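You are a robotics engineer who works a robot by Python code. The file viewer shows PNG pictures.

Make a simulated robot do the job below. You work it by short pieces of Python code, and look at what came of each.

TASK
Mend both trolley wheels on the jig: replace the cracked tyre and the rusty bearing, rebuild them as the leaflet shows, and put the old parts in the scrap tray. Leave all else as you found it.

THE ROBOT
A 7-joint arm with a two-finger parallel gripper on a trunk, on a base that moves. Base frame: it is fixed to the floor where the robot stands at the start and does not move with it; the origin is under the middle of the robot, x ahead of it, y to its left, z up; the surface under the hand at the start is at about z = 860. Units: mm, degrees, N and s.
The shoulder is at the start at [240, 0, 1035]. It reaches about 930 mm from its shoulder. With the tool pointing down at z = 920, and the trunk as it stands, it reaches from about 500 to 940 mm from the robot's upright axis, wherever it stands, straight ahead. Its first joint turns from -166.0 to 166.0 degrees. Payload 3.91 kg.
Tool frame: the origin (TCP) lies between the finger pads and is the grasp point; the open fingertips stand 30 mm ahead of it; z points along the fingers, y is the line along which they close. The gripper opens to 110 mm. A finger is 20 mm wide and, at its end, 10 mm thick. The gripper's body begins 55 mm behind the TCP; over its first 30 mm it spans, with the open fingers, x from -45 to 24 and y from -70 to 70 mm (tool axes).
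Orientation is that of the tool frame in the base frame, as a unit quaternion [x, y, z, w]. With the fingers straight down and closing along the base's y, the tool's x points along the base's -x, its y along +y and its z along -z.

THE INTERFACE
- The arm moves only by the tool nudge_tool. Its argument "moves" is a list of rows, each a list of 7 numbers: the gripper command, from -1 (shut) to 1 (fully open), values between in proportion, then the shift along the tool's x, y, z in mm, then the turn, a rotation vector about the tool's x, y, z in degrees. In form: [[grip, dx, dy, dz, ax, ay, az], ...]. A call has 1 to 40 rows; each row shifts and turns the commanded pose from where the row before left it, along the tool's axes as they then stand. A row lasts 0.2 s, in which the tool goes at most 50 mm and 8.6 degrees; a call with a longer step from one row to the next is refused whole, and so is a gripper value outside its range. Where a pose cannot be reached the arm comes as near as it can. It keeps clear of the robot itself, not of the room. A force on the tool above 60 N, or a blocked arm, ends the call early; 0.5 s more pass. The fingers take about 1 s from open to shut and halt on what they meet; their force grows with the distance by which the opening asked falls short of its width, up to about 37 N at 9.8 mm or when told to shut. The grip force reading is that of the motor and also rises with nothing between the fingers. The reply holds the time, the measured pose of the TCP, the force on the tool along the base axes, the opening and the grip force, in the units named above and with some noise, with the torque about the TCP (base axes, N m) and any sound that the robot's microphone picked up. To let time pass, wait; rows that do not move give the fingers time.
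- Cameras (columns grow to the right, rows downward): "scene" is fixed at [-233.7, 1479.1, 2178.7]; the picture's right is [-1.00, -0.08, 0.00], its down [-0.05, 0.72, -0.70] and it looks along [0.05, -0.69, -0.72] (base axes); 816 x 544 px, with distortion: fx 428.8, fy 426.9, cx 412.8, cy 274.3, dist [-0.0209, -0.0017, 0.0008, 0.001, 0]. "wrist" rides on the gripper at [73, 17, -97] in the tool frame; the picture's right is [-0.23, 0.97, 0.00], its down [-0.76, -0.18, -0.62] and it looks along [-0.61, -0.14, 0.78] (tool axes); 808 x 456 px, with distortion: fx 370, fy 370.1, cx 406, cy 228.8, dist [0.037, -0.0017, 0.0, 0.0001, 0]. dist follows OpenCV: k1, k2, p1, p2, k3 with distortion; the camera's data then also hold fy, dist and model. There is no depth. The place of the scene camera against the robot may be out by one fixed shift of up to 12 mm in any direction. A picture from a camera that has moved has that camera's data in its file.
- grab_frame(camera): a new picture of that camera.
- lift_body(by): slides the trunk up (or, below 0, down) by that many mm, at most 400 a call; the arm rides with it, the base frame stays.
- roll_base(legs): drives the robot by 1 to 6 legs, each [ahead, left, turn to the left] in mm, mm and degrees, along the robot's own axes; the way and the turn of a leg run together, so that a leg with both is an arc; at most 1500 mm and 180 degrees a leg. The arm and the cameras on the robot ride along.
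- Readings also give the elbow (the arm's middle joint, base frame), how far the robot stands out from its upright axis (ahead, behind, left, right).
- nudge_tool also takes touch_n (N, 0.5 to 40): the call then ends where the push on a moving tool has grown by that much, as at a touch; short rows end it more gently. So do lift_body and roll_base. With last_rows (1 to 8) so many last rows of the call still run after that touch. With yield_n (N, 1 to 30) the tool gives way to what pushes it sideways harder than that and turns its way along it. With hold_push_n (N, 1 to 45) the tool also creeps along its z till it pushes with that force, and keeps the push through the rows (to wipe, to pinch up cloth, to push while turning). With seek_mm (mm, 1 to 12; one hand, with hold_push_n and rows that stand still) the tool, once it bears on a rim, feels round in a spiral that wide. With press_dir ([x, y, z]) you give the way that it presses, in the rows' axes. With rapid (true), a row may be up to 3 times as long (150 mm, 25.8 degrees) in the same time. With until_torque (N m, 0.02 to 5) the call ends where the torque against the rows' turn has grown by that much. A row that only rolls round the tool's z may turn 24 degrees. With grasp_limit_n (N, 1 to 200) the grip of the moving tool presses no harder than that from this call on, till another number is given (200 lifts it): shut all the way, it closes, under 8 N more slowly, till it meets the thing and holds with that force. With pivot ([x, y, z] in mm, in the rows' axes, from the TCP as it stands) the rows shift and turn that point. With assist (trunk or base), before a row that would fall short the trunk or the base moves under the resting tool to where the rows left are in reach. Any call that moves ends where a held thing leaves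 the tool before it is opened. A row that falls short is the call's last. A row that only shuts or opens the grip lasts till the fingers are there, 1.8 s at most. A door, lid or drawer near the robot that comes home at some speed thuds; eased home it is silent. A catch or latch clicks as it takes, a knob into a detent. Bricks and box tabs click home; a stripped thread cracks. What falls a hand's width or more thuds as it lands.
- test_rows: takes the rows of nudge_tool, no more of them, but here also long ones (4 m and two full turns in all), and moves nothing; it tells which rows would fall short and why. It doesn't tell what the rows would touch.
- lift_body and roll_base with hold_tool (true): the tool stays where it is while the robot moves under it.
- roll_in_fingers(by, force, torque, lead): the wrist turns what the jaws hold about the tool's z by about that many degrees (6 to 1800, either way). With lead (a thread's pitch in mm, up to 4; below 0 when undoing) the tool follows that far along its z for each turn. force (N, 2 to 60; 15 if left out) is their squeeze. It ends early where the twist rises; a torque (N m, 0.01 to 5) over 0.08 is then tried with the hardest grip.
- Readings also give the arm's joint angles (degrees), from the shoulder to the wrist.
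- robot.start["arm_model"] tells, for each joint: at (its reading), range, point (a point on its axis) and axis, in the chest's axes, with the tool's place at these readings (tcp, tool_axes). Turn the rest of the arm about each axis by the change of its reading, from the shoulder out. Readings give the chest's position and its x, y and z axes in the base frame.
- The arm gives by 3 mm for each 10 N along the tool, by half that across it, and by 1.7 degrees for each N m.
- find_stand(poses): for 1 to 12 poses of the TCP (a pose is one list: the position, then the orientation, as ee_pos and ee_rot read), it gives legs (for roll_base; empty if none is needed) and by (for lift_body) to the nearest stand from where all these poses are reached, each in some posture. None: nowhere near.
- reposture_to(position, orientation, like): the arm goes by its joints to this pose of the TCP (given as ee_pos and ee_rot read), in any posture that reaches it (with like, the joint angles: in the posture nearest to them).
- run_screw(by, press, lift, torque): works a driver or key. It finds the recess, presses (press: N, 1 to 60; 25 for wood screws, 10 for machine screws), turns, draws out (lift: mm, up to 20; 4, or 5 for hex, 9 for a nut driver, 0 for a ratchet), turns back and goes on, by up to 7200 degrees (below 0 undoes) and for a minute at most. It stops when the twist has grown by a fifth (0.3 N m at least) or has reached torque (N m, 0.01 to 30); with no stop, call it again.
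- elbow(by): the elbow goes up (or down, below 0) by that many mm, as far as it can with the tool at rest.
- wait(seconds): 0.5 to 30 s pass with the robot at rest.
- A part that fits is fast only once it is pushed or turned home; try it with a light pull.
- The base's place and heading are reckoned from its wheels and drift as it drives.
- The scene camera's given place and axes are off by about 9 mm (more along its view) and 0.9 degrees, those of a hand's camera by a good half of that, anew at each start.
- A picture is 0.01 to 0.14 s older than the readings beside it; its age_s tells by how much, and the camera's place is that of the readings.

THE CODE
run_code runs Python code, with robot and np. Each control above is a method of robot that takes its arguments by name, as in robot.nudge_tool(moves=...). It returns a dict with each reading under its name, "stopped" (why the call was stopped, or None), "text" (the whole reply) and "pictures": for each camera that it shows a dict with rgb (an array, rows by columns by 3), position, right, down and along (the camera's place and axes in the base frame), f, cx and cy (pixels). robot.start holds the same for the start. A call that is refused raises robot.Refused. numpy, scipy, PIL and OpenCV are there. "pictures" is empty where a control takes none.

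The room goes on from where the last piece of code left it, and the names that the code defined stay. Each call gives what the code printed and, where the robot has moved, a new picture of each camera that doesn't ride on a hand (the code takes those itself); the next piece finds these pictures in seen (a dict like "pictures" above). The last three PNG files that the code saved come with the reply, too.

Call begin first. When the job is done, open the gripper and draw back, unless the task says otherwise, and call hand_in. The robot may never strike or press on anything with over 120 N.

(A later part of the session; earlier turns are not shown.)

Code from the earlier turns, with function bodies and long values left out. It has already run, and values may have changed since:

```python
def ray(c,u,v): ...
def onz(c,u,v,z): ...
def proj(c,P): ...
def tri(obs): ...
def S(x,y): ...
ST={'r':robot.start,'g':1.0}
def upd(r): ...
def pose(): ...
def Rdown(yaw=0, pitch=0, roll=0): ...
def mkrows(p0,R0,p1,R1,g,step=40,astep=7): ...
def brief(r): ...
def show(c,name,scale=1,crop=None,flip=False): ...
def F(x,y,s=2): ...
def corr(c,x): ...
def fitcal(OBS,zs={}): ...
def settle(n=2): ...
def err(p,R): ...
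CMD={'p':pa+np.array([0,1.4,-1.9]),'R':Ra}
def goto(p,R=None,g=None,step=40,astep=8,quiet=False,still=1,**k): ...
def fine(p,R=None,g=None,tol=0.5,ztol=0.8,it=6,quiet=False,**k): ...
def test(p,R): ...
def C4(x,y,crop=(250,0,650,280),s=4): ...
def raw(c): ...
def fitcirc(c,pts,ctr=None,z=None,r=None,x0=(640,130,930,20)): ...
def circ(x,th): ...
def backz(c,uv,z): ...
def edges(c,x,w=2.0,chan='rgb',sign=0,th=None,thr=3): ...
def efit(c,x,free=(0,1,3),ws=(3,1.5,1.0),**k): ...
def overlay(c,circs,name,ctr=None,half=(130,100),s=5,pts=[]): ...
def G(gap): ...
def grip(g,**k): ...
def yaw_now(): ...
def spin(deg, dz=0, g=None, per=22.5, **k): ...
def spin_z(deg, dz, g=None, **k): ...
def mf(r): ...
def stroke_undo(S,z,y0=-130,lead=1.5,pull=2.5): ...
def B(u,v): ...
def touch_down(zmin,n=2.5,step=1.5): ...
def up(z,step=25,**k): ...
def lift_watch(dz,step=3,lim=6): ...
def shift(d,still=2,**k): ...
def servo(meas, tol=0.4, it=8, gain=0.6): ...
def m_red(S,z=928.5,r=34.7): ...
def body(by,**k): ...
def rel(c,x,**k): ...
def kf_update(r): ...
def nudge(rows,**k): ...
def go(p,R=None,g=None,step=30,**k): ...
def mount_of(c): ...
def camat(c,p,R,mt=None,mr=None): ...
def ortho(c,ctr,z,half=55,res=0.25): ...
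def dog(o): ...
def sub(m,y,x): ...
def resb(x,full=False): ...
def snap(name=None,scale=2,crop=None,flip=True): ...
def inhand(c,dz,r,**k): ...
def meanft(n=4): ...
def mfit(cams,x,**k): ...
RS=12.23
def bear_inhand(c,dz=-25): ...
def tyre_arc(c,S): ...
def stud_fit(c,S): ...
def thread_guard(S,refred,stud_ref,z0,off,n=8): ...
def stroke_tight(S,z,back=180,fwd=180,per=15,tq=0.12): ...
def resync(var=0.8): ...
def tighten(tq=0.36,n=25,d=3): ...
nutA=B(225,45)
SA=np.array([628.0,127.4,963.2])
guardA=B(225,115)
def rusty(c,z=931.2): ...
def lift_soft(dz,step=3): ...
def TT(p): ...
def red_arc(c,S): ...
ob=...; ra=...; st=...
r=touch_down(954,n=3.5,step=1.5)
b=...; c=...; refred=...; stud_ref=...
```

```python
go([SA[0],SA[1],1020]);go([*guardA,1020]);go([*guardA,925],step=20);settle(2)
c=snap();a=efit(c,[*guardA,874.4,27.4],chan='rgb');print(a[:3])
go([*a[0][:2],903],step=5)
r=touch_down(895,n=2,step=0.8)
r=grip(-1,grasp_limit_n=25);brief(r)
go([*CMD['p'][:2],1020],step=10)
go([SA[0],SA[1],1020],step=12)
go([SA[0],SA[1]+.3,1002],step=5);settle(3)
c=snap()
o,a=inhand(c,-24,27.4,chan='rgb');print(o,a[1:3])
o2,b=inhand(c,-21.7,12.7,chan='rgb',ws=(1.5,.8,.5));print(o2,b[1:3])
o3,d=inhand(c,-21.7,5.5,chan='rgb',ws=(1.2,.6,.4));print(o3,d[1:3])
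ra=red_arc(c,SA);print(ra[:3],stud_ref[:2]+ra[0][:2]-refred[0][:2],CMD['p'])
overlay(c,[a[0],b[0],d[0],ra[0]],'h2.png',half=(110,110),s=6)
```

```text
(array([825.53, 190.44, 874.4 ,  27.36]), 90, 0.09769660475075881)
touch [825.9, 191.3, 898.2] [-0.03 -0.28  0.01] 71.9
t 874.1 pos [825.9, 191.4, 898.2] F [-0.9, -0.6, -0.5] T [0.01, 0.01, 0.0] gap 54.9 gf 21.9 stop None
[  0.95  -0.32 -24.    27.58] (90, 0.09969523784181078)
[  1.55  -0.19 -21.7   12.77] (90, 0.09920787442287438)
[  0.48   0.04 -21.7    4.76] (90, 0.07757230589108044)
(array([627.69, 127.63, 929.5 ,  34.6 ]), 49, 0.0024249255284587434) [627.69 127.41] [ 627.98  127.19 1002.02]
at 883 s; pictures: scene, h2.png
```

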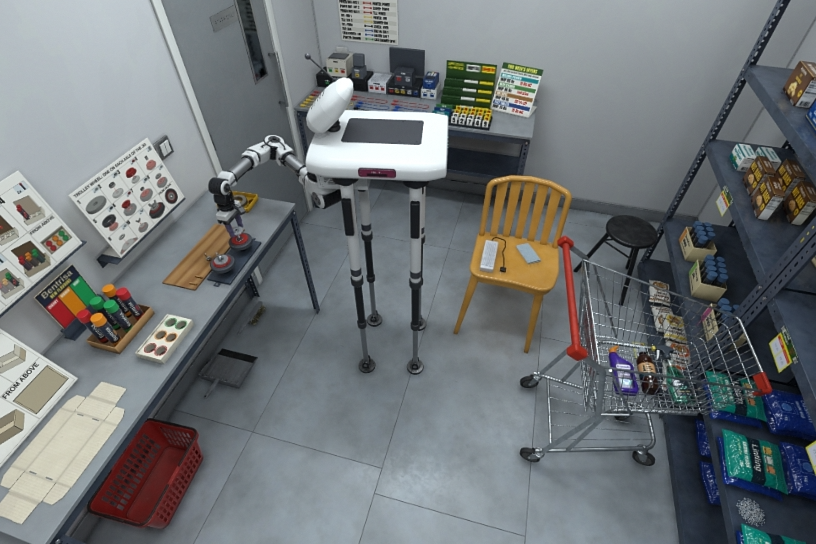

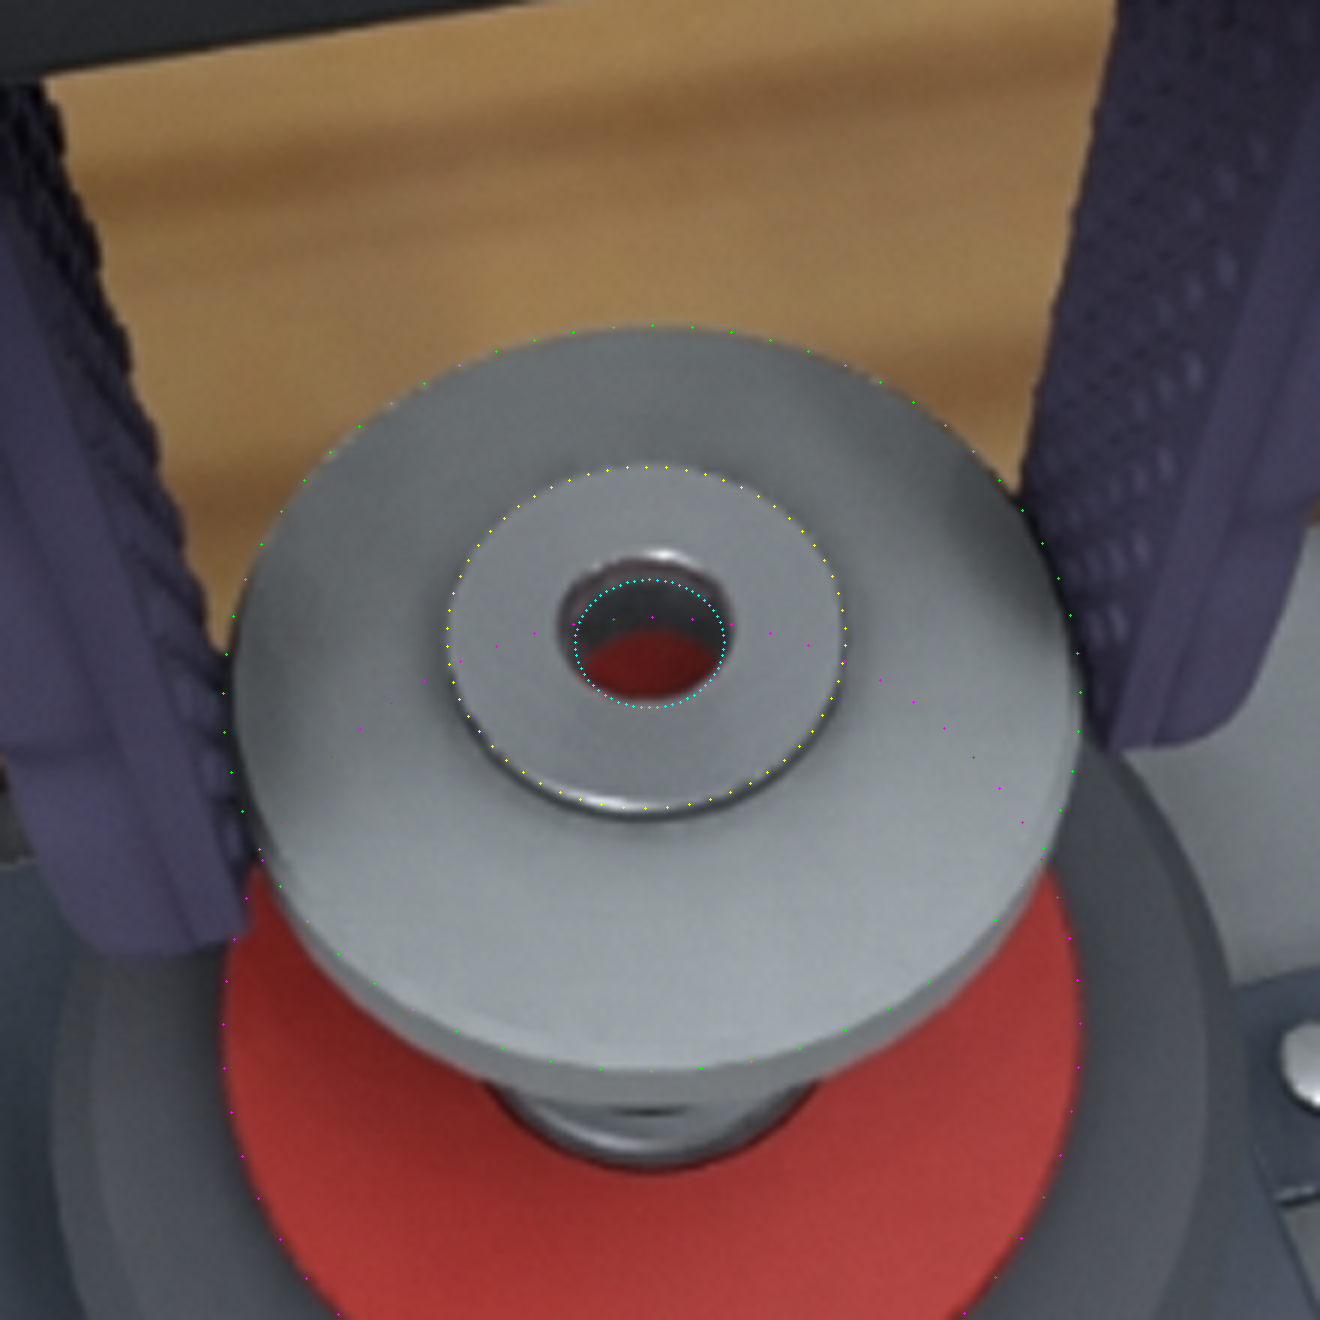

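```python
go([626.7,127.6,998],step=2)
c,b=thread_guard(SA,refred,stud_ref,994,np.array([1.0,-0.27]),n=11)
overlay(c,[b[0]],'h2.png',half=(110,110),s=6)
```

```text
[626.66 127.6  997.91] part-stud [-0.05  0.73] washer [  1.55  -0.19 -21.7   12.77] 0.1006089628117195 [ 0.02 -0.07 -0.47]
[626.72 127.24 996.52] part-stud [ 0.04 -0.27] washer [  1.53  -0.19 -21.7   12.76] 0.09662354975223053 [ 0.17  0.18 -0.72]
[626.77 127.48 995.03] part-stud [ 0.15 -0.27] washer [  1.54  -0.18 -21.7   12.76] 0.09865431889196419 [ 0.26  0.25 -0.53]
[626.76 127.63 993.61] part-stud [ 0.18 -0.27] washer [  1.54  -0.19 -21.7   12.77] 0.09424738943741229 [-0.17 -0.22 -0.13]
[626.74 127.61 992.18] part-stud [ 0.3  -0.29] washer [  1.54  -0.2  -21.7   12.76] 0.09574266013190247 [-0.14  0.16 -0.48]
[626.73 127.62 990.84] part-stud [0.27 0.01] washer [  1.53  -0.19 -21.7   12.76] 0.10239791342425253 [ 0.45 -0.2  -0.26]
[626.73 127.68 989.28] part-stud [0.14 0.13] washer [  1.53  -0.19 -21.7   12.76] 0.0973035103913844 [-0.05  0.19  0.13]
[626.77 127.67 987.79] part-stud [0.23 0.05] washer [  1.52  -0.19 -21.7   12.77] 0.0912632680868759 [ 0.35  0.17 -0.88]
[626.79 127.68 986.3 ] part-stud [0.28 0.02] washer [  1.52  -0.19 -21.7   12.76] 0.09694440202597399 [ 0.09 -0.13 -0.05]
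[626.75 127.63 984.84] part-stud [-0.01 -0.01] washer [  1.53  -0.2  -21.7   12.76] 0.09489912728058503 [ 0.62  0.19 -0.05]
[626.78 127.63 983.27] part-stud [ 0.   -0.09] washer [  1.56  -0.24 -21.7   12.77] 0.09629880384498346 [ 0.64  0.53 -0.26]
[626.78 127.61 981.71] part-stud [ 0.02 -0.1 ] washer [  1.56  -0.23 -21.7   12.77] 0.09259626559512579 [-0.27 -0.05 -0.09]
at 892 s; pictures: scene, h2.png
```

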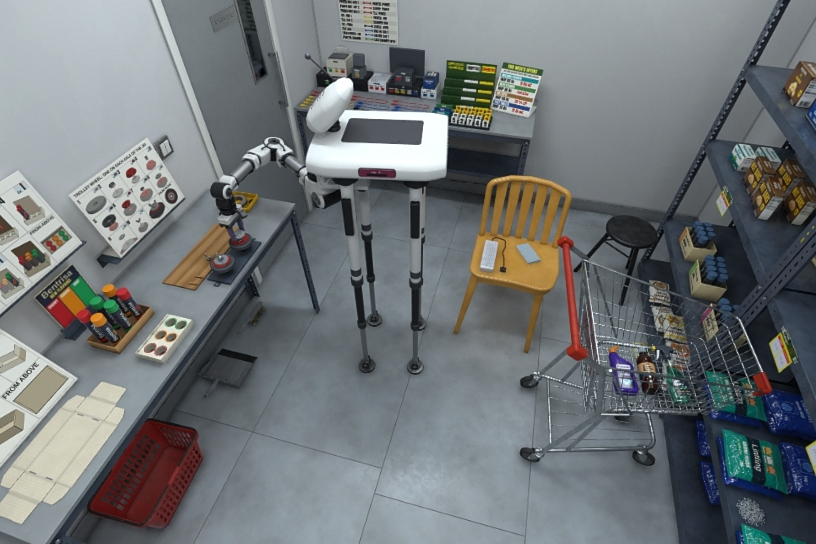

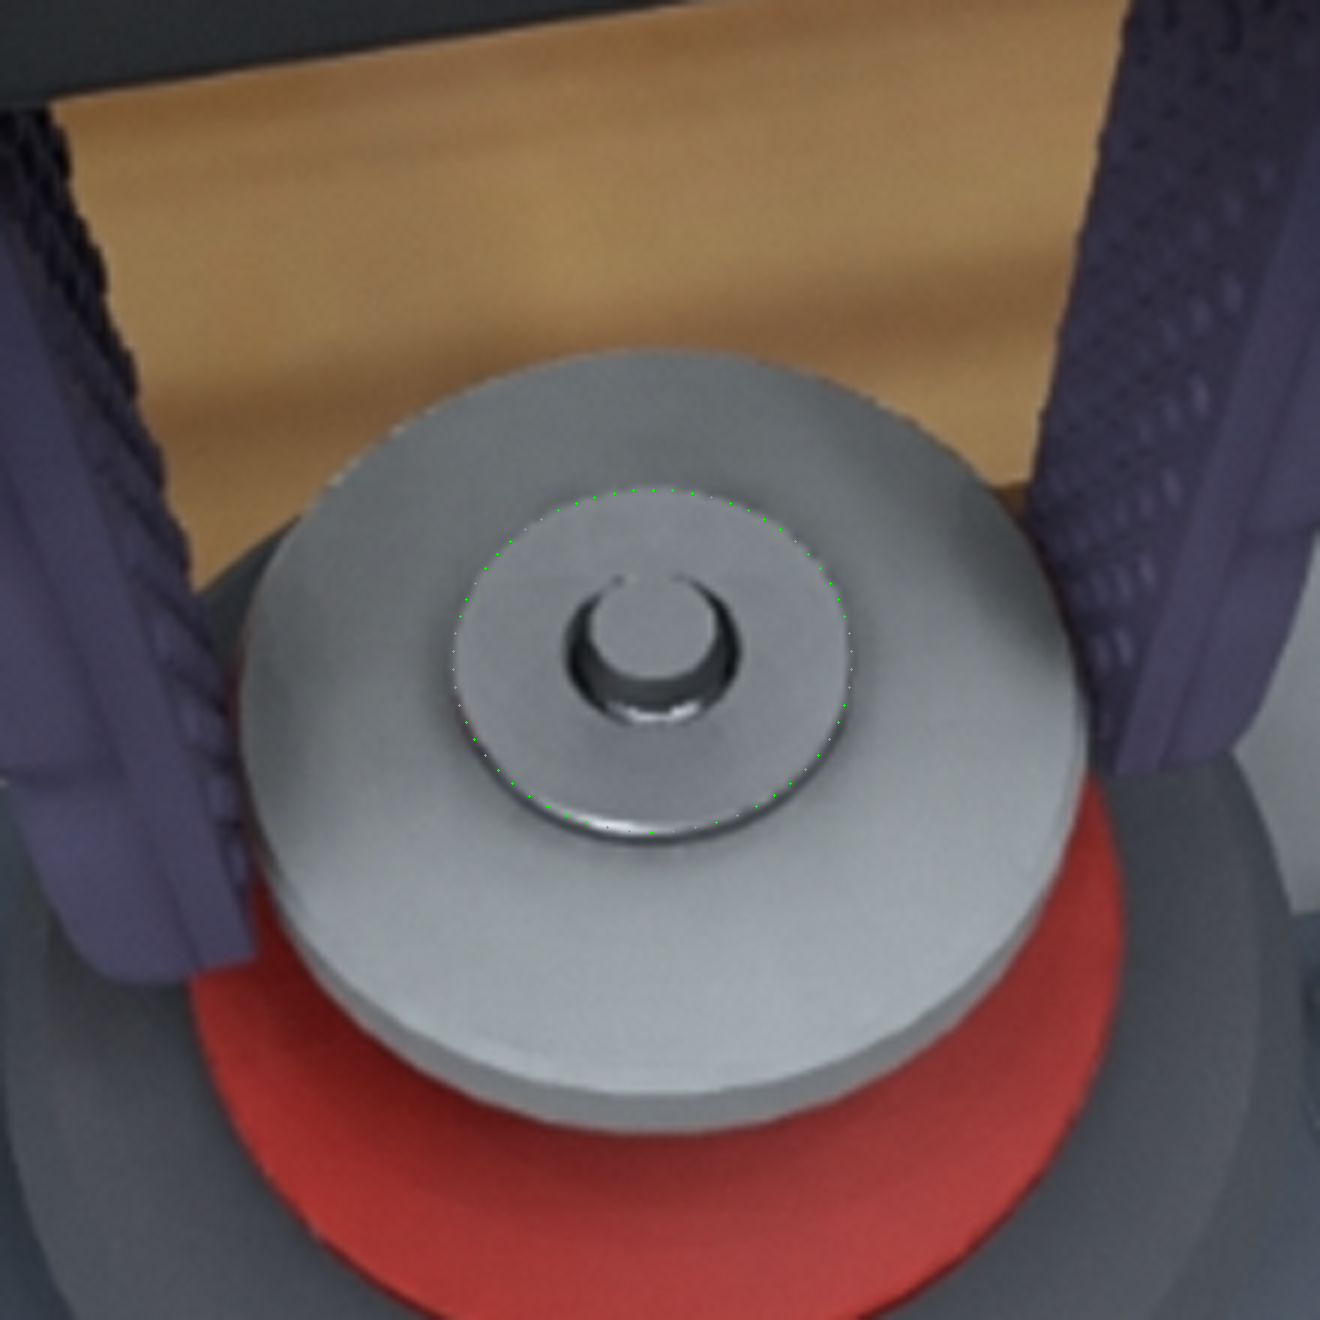

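```python
r=touch_down(955,n=3.5,step=1.5)
assert r['ee_pos'][2]<964
grip(G(72));go([SA[0],SA[1],1005],step=10);go([SA[0],SA[1]+.3,996],g=G(45),step=3);settle(3)
c=snap();refred=red_arc(c,SA);sf=stud_fit(c,SA);stud_ref=sf[0];print(refred[:3],sf[:3])
overlay(c,[refred[0],stud_ref],'h1.png',half=(110,110),s=5)
go([SA[0],SA[1],1020]);go([*nutA,1020]);go([*nutA,915],step=20);settle(2)
c=snap();a=efit(c,[*nutA,878.4,6.0],chan='rgb',ws=(2,1,.6));print(a[:3])
b=efit(c,[*a[0][:2],878.4,10.1],chan='rgb',ws=(1.2,.8,.6));print(b[:3])
overlay(c,[a[0],b[0]],'h2.png',half=(70,70),s=6)
go([*((a[0][:2]+b[0][:2])/2),900],step=4)
r=grip(-1,grasp_limit_n=200);brief(r)
go([*CMD['p'][:2],1020],step=15)
go([SA[0],SA[1],1020],step=20)
go([SA[0],SA[1]+.3,1001],step=5);settle(3)
c=snap()
o,a=inhand(c,-21.5,5.7,chan='rgb',ws=(1.5,.8,.5));print(o,a[1:3])
ra=red_arc(c,SA);print(ra[:3],stud_ref[:2]+ra[0][:2]-refred[0][:2],CMD['p'])
overlay(c,[a[0]],'h3.png',half=(70,70),s=8)
```

```text
touch [627.6, 128.0, 962.5] [-0.45  0.07 -0.13] 54.9
(array([627.96, 127.14, 929.5 ,  34.6 ]), 49, 0.0024724699363503078) (array([628.1 , 127.07, 961.8 ,   4.87]), 90, 0.10562233874383242)
(array([757.67, 204.6 , 878.4 ,   5.45]), 90, 0.08335988433368868)
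(array([757.83, 204.41, 878.4 ,  10.25]), 84, 0.07534878681947177)
t 909.7 pos [757.5, 205.8, 900.8] F [0.0, -0.4, 0.0] T [-0.01, 0.01, 0.01] gap 18.7 gf 37.4 stop None
[ -0.93   0.23 -21.5    5.35] (90, 0.07283027164056177)
(array([628.08, 126.93, 929.5 ,  34.6 ]), 49, 0.004717849491747472) [628.22 126.87] [ 627.76  127.36 1001.08]
at 916 s; pictures: scene, h1.png, h2.png, h3.png
```

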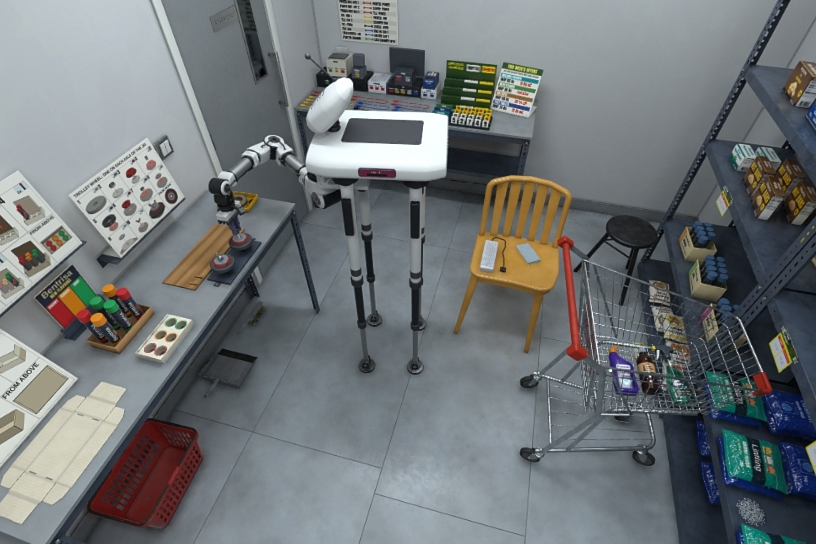

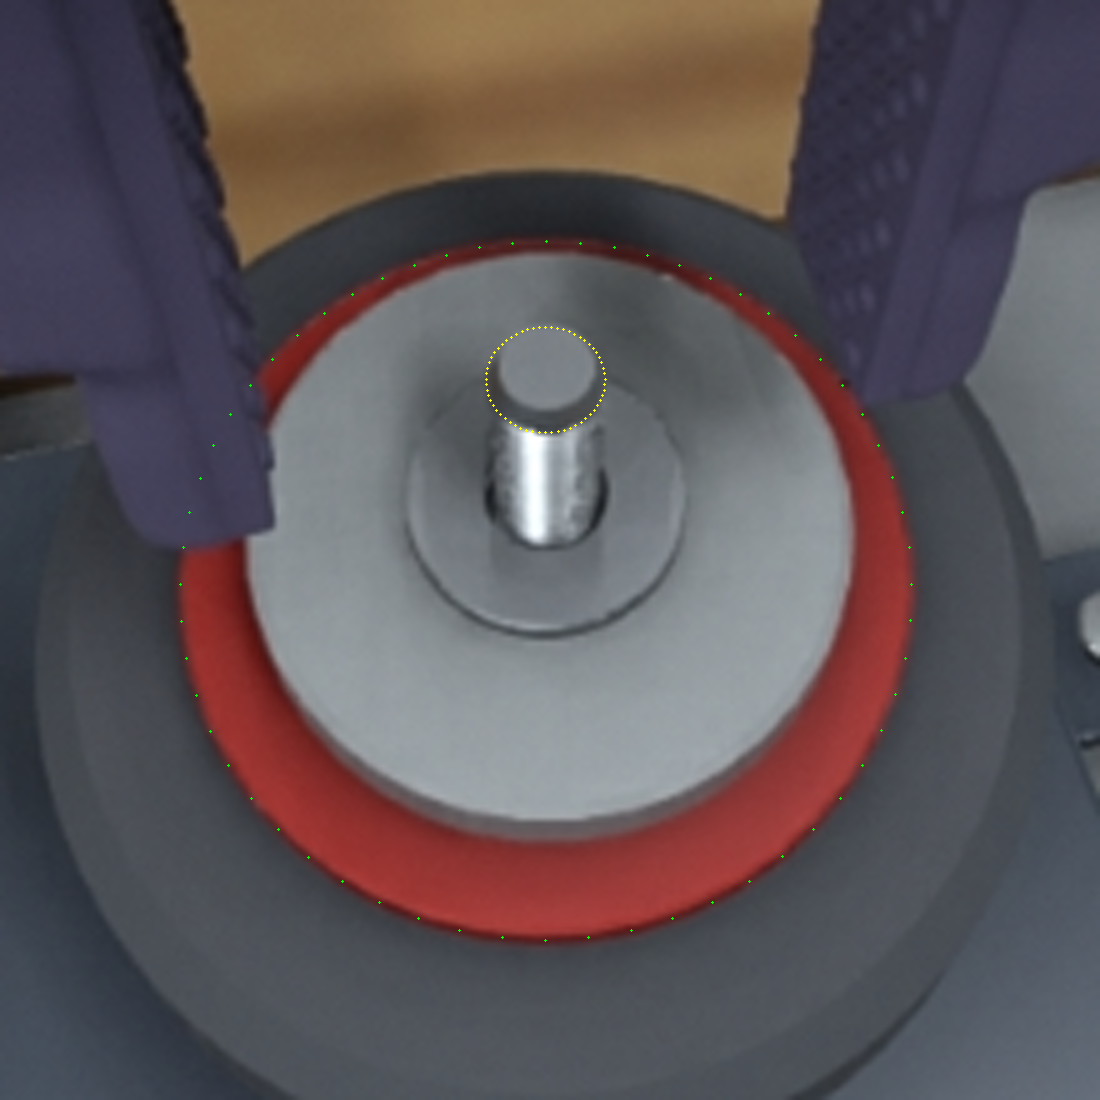

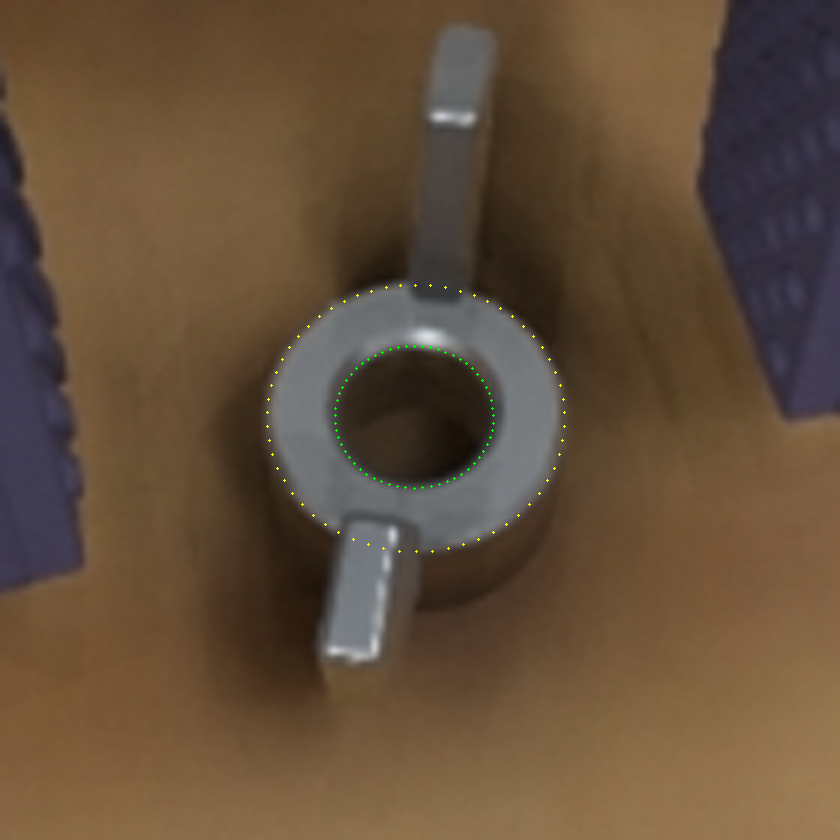

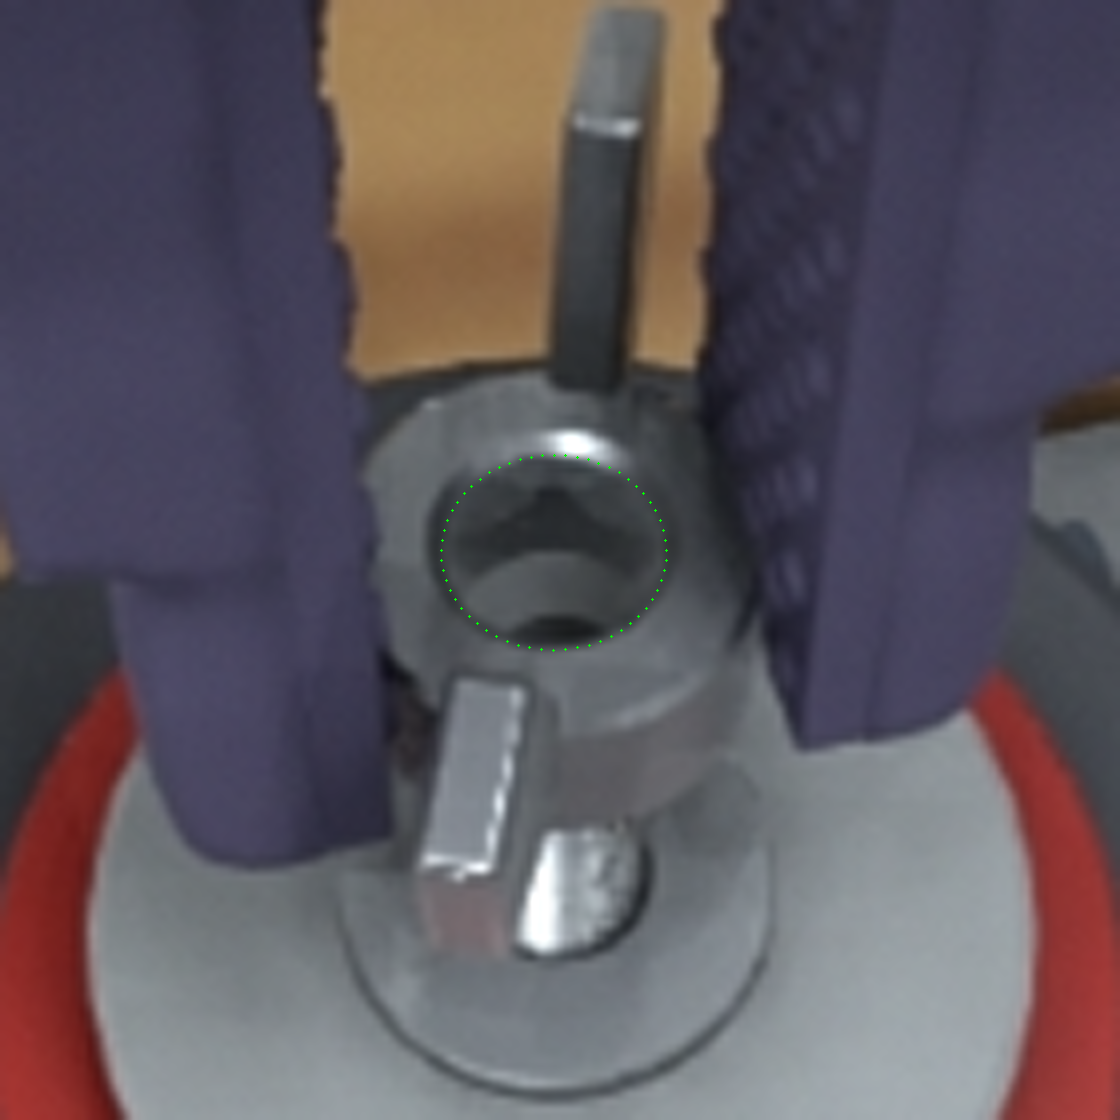

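```python
go([628.8,126.9,997],step=2)
r=touch_down(975,n=3,step=1.2)
for i in range(6):
    f=mf(ST['r']);r=shift([np.clip(f[0]*0.15,-.5,.5),np.clip(f[1]*0.15,-.5,.5),-1.0],still=3);print(CMD['p'],r['ee_pos'],mf(r))
    if mf(r)[2]>4:break
c=snap();overlay(c,[[SA[0],SA[1],937,27.7]],'h1.png',half=(100,100),s=5)
if 978<r['ee_pos'][2]<984:
    for i in range(4):
        r=spin_z(-45,-45/360*1.5,until_torque=0.2);print(round(yaw_now()),r['ee_pos'],mf(r),r['ft_torque'],r['finger_gap'],r['stopped'])
        if r['stopped']:break
    r=shift([0,0,4],still=3);print('pull',r['ee_pos'],mf(r))
    r=shift([0,0,-2.3],still=3);print(r['ee_pos'],mf(r),CMD['p'])
    c=snap();overlay(c,[[SA[0],SA[1],937,27.7]],'h2.png',half=(100,100),s=5)
```

```text
touch [628.0, 128.1, 988.8] [-0.41 -0.02 -0.73] 18.7
[628.74 127.1  987.8 ] [628.9, 127.0, 989.9] [-1.06  1.92  0.27]
[628.57 127.36 987.51] [628.5, 127.0, 988.7] [-0.29  0.73 -0.01]
[628.53 127.47 986.51] [627.6, 127.6, 987.3] [-0.42  0.42  0.06]
[628.48 127.52 985.53] [628.6, 127.3, 985.6] [ 0.17 -0.13 -0.55]
[628.5  127.5  984.53] [629.5, 126.9, 985.5] [ 0.18 -0.07 -0.35]
[628.59 127.44 983.85] [629.5, 126.8, 985.0] [-0.09 -0.17 -0.08]
at 925 s; pictures: scene, h1.png
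```

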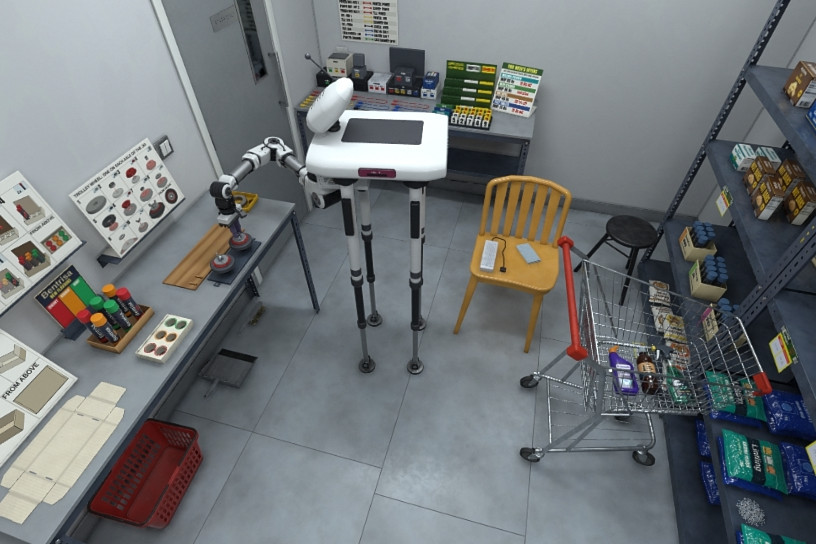

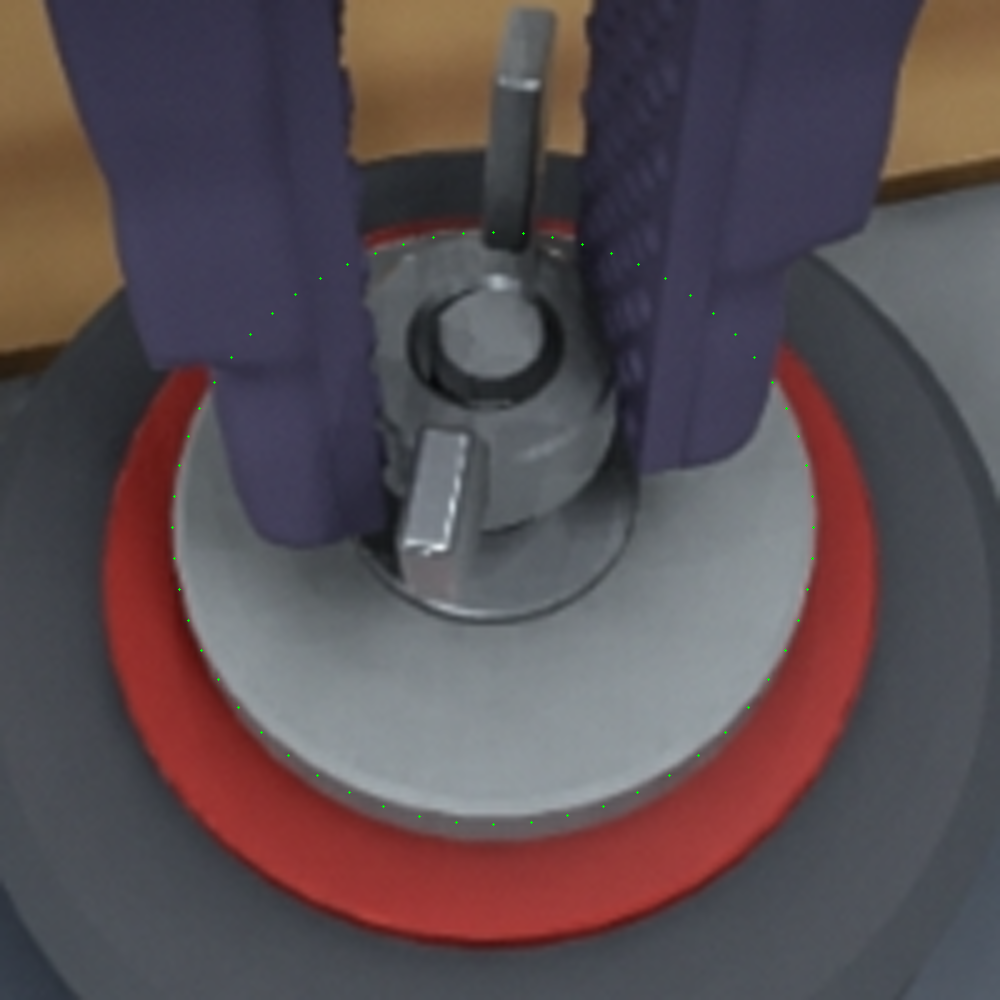

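```python
for i in range(8):
    f=mf(ST['r']);r=shift([np.clip(f[0]*0.15,-.5,.5),np.clip(f[1]*0.15,-.5,.5),-1.0],still=3);print(CMD['p'],r['ee_pos'],mf(r))
    if mf(r)[2]>4:break
if mf(r)[2]>4 and 978<r['ee_pos'][2]<984:
    for i in range(4):
        r=spin_z(-45,-45/360*1.5,until_torque=0.2);print(round(yaw_now()),r['ee_pos'],mf(r),r['ft_torque'],r['finger_gap'],r['stopped'])
        if r['stopped']:break
    r=shift([0,0,4],still=3);print('pull',r['ee_pos'],mf(r))
    r=shift([0,0,-2.3],still=3);print(r['ee_pos'],mf(r),CMD['p'])
c=snap();overlay(c,[[SA[0],SA[1],937,27.7]],'h2.png',half=(100,100),s=5)
```

```text
[628.58 127.41 982.85] [627.6, 127.3, 983.4] [ 0.06  0.19 -0.47]
[628.55 127.5  981.86] [628.0, 128.3, 981.9] [ 0.26  0.05 -0.47]
[628.59 127.5  980.86] [628.4, 127.4, 981.6] [-0.36 -1.16 -0.08]
[628.54 127.33 979.86] [628.4, 127.4, 981.6] [-0.01 -0.4   2.48]
[628.53 127.27 978.86] [628.4, 127.4, 981.6] [2.89 0.01 5.58]
-56 [628.4, 127.4, 981.4] [-0.51 -1.39  4.85] [-0.06, 0.07, 0.04] 18.7 None
-101 [628.5, 127.4, 981.2] [ 0.41 -1.45  5.16] [0.0, 0.01, 0.03] 18.7 None
-146 [627.3, 126.8, 981.2] [-0.29 -1.69  4.92] [0.0, 0.04, 0.02] 18.7 None
169 [627.3, 126.7, 981.0] [ 2.04 -1.68  4.28] [-0.03, -0.01, 0.0] 18.7 None
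pull [627.3, 126.7, 981.0] [ 2.77 -0.4  -5.14]
[627.3, 126.7, 981.0] [ 0.1  -0.62 -0.27] [628.46 127.23 979.99]
at 935 s; pictures: scene, h2.png
```

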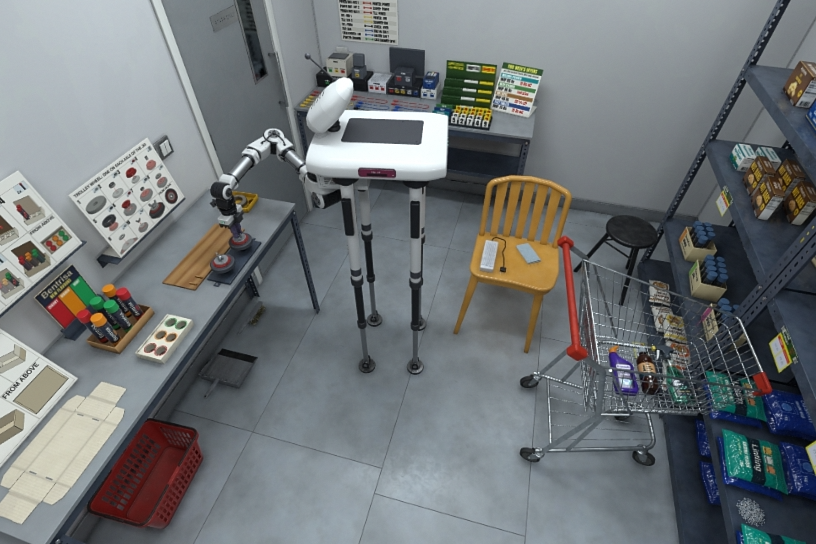

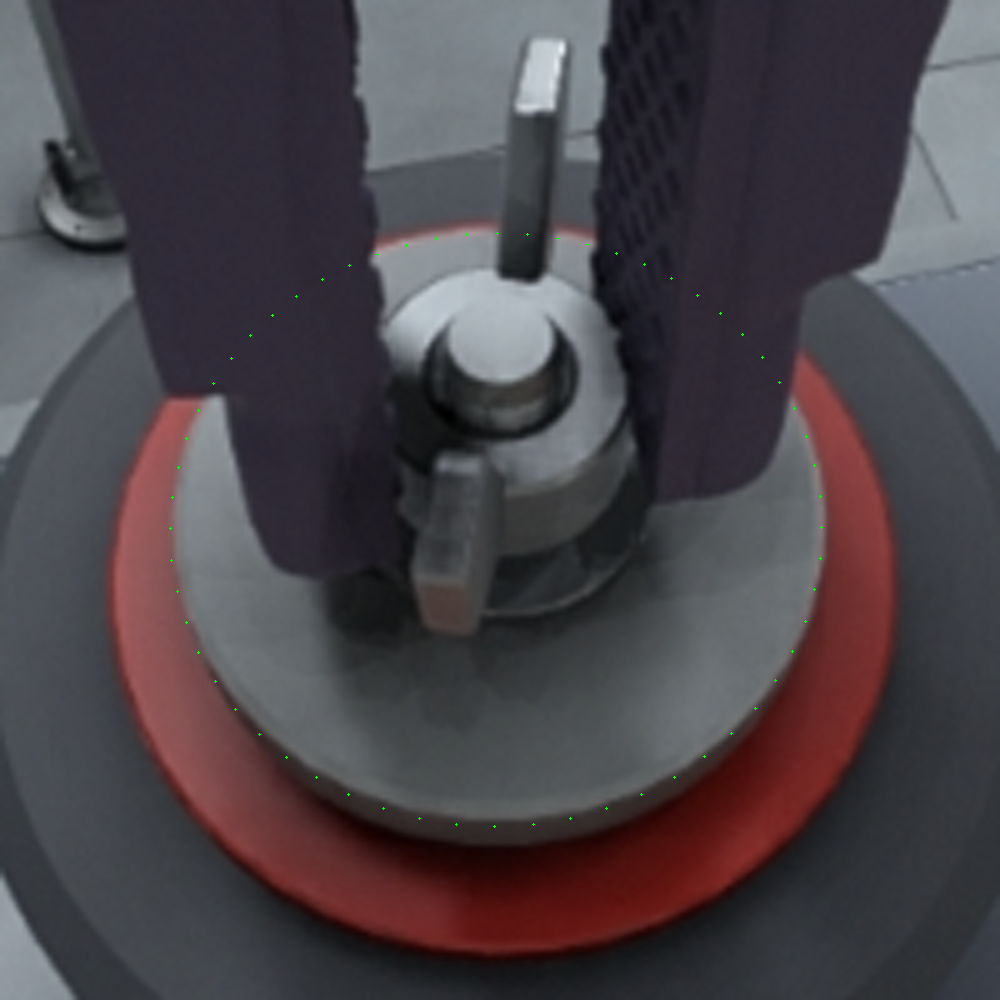

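```python
z=979.8;tot=180;SAk=np.array([628.2,127.1])
r=stroke_tight(SAk,z,135,135);z-=0.56;tot+=135
for i in range(6):
    if r['stopped'] or abs(r['finger_gap']-18.4)>1:break
    r=stroke_tight(SAk,z);z-=0.75;tot+=180
print(tot)
if not r['stopped']:
    grip(G(56));spin(180);go([SAk[0],SAk[1],z]);r=grip(-1);print(r['finger_gap'])
    tighten(0.15,n=25,d=6)
    tighten(0.37,n=12,d=2.5)
c=snap();overlay(c,[[SA[0],SA[1],937,27.7]],'h2.png',half=(100,100),s=6)
```

```text
z 979.8 gap 18.5 18.5 yaw 169 [3.67 0.49 0.31] [-0.02, -0.02, 0.03] None
z 979.2 gap 18.7 18.7 yaw 169 [3.76 0.26 0.05] [-0.02, -0.04, 0.03] None
z 978.5 gap 18.4 18.4 yaw 169 [0.15 0.4  0.32] [-0.02, 0.01, 0.03] None
z 977.7 gap 18.6 18.6 yaw 169 [-0.11  0.16  2.69] [-0.02, 0.02, 0.04] None
z 977.0 gap 18.6 18.6 yaw 169 [ 3.71 -0.18  1.8 ] [-0.01, -0.02, 0.02] None
z 976.2 gap 18.4 18.4 yaw 169 [-0.23 -0.39  0.1 ] [0.01, -0.02, 0.04] None
z 975.5 gap 18.6 18.6 yaw 169 [ 0.4  -1.02  2.98] [0.0, -0.01, 0.0] None
1395
18.5
-17.1 Tz 0.02 gap 18.5 [0.1 0.5 0.4] []
-22.8 Tz 0.02 gap 18.5 [-0.3  0.2  1.9] []
-29.1 Tz 0.03 gap 18.5 [ 0.3 -0.6  4.2] []
-35.1 Tz 0.11 gap 18.5 [1.2 0.6 3.1] []
-40.6 Tz 0.14 gap 18.5 [ 0.1 -0.2  0.7] []
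-46.8 Tz 0.22 gap 18.5 [ 0.  -0.1  0. ] []
-48.8 Tz 0.24 gap 18.5 [1.1 0.3 0.5] []
-51.4 Tz 0.27 gap 18.5 [ 0.6 -0.8  3.1] []
-53.8 Tz 0.28 gap 18.5 [1.1 0.2 0.5] []
-56.5 Tz 0.3 gap 18.5 [ 1.6 -0.1  2.8] []
-59.1 Tz 0.29 gap 18.5 [1.2 0.  4. ] []
-61.4 Tz 0.41 gap 18.4 [ 0.  -0.3  1.2] []
at 1014 s; pictures: scene, h2.png
```

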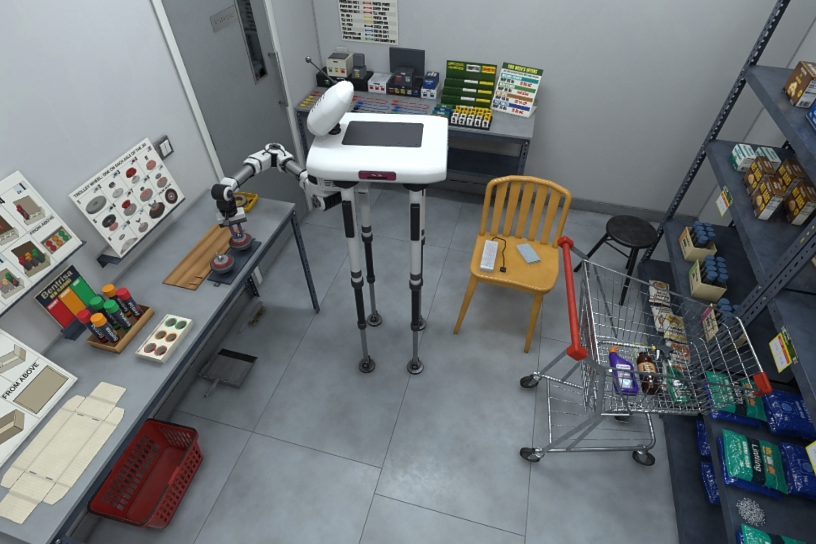

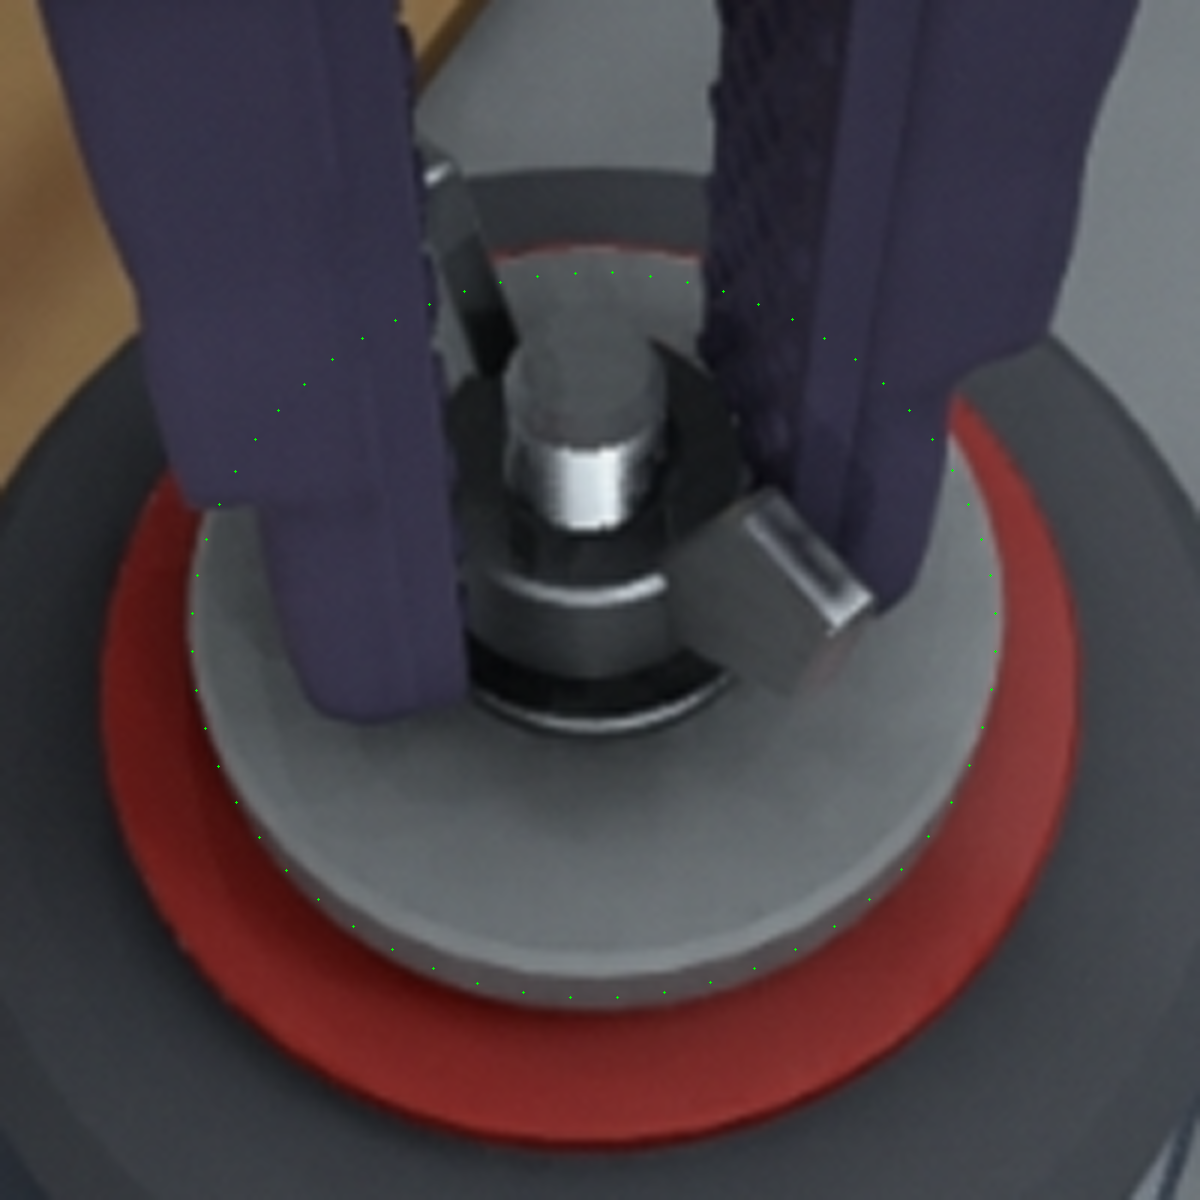

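```python
grip(G(60));go([SA[0],SA[1],1040],step=12)
go([650,200,1075],Rdown(-11),g=1)
snap('h1.png')
p1=[740,200,1040];R1=Rdown(-165,0);p2=[735,185,985];R2=Rdown(-170,38)
rows=mkrows(CMD['p'],CMD['R'],p1,Rdown(-90),1,50,8)+mkrows(p1,Rdown(-90),p1,R1,1,50,8)+mkrows(p1,R1,p2,R2,1,50,8)
tx=robot.test_rows(moves=rows)['text'];print(tx)
if tx.startswith('every'):
    go(p1,Rdown(-90));go(p1,R1);r=go(p2,R2,step=15);print(r['text'])
    c=snap('h2.png')
```

```text
every row is in reach
t: 1025.9
ee_pos: [732.7, 184.5, 983.0]
ee_rot: [0.942, 0.083, -0.323, 0.029]
contact_force: [0.0, -0.1, 0.6]
mean force: [-0.21, -0.67, -0.16]
ft_torque: [-0.02, -0.02, 0.0]
finger_gap: 110.0
grip_force: 0.0
joint angles: [11.4, 103.8, -104.8, 62.1, -46.6, 113.5, 41.6]
elbow: [592.2, -37.2, 1170.9]
joints allow a turn about the tool's z of: [150.0, -210.0]
trunk travel left (down, up): [-613.0, 70.0]
robot x, y, heading: [-0.9, -1.4, 0.1]
stands out: [919.0, 340.0, 340.0, 340.0]
chest position: [139.6, 0.3, 1095.8]
chest axes: [[1.0, 0.0, 0.0003], [0.0, 1.0, 0.0001], [-0.0003, -0.0001, 1.0]]
at 1026 s; pictures: scene, h1.png, h2.png
```

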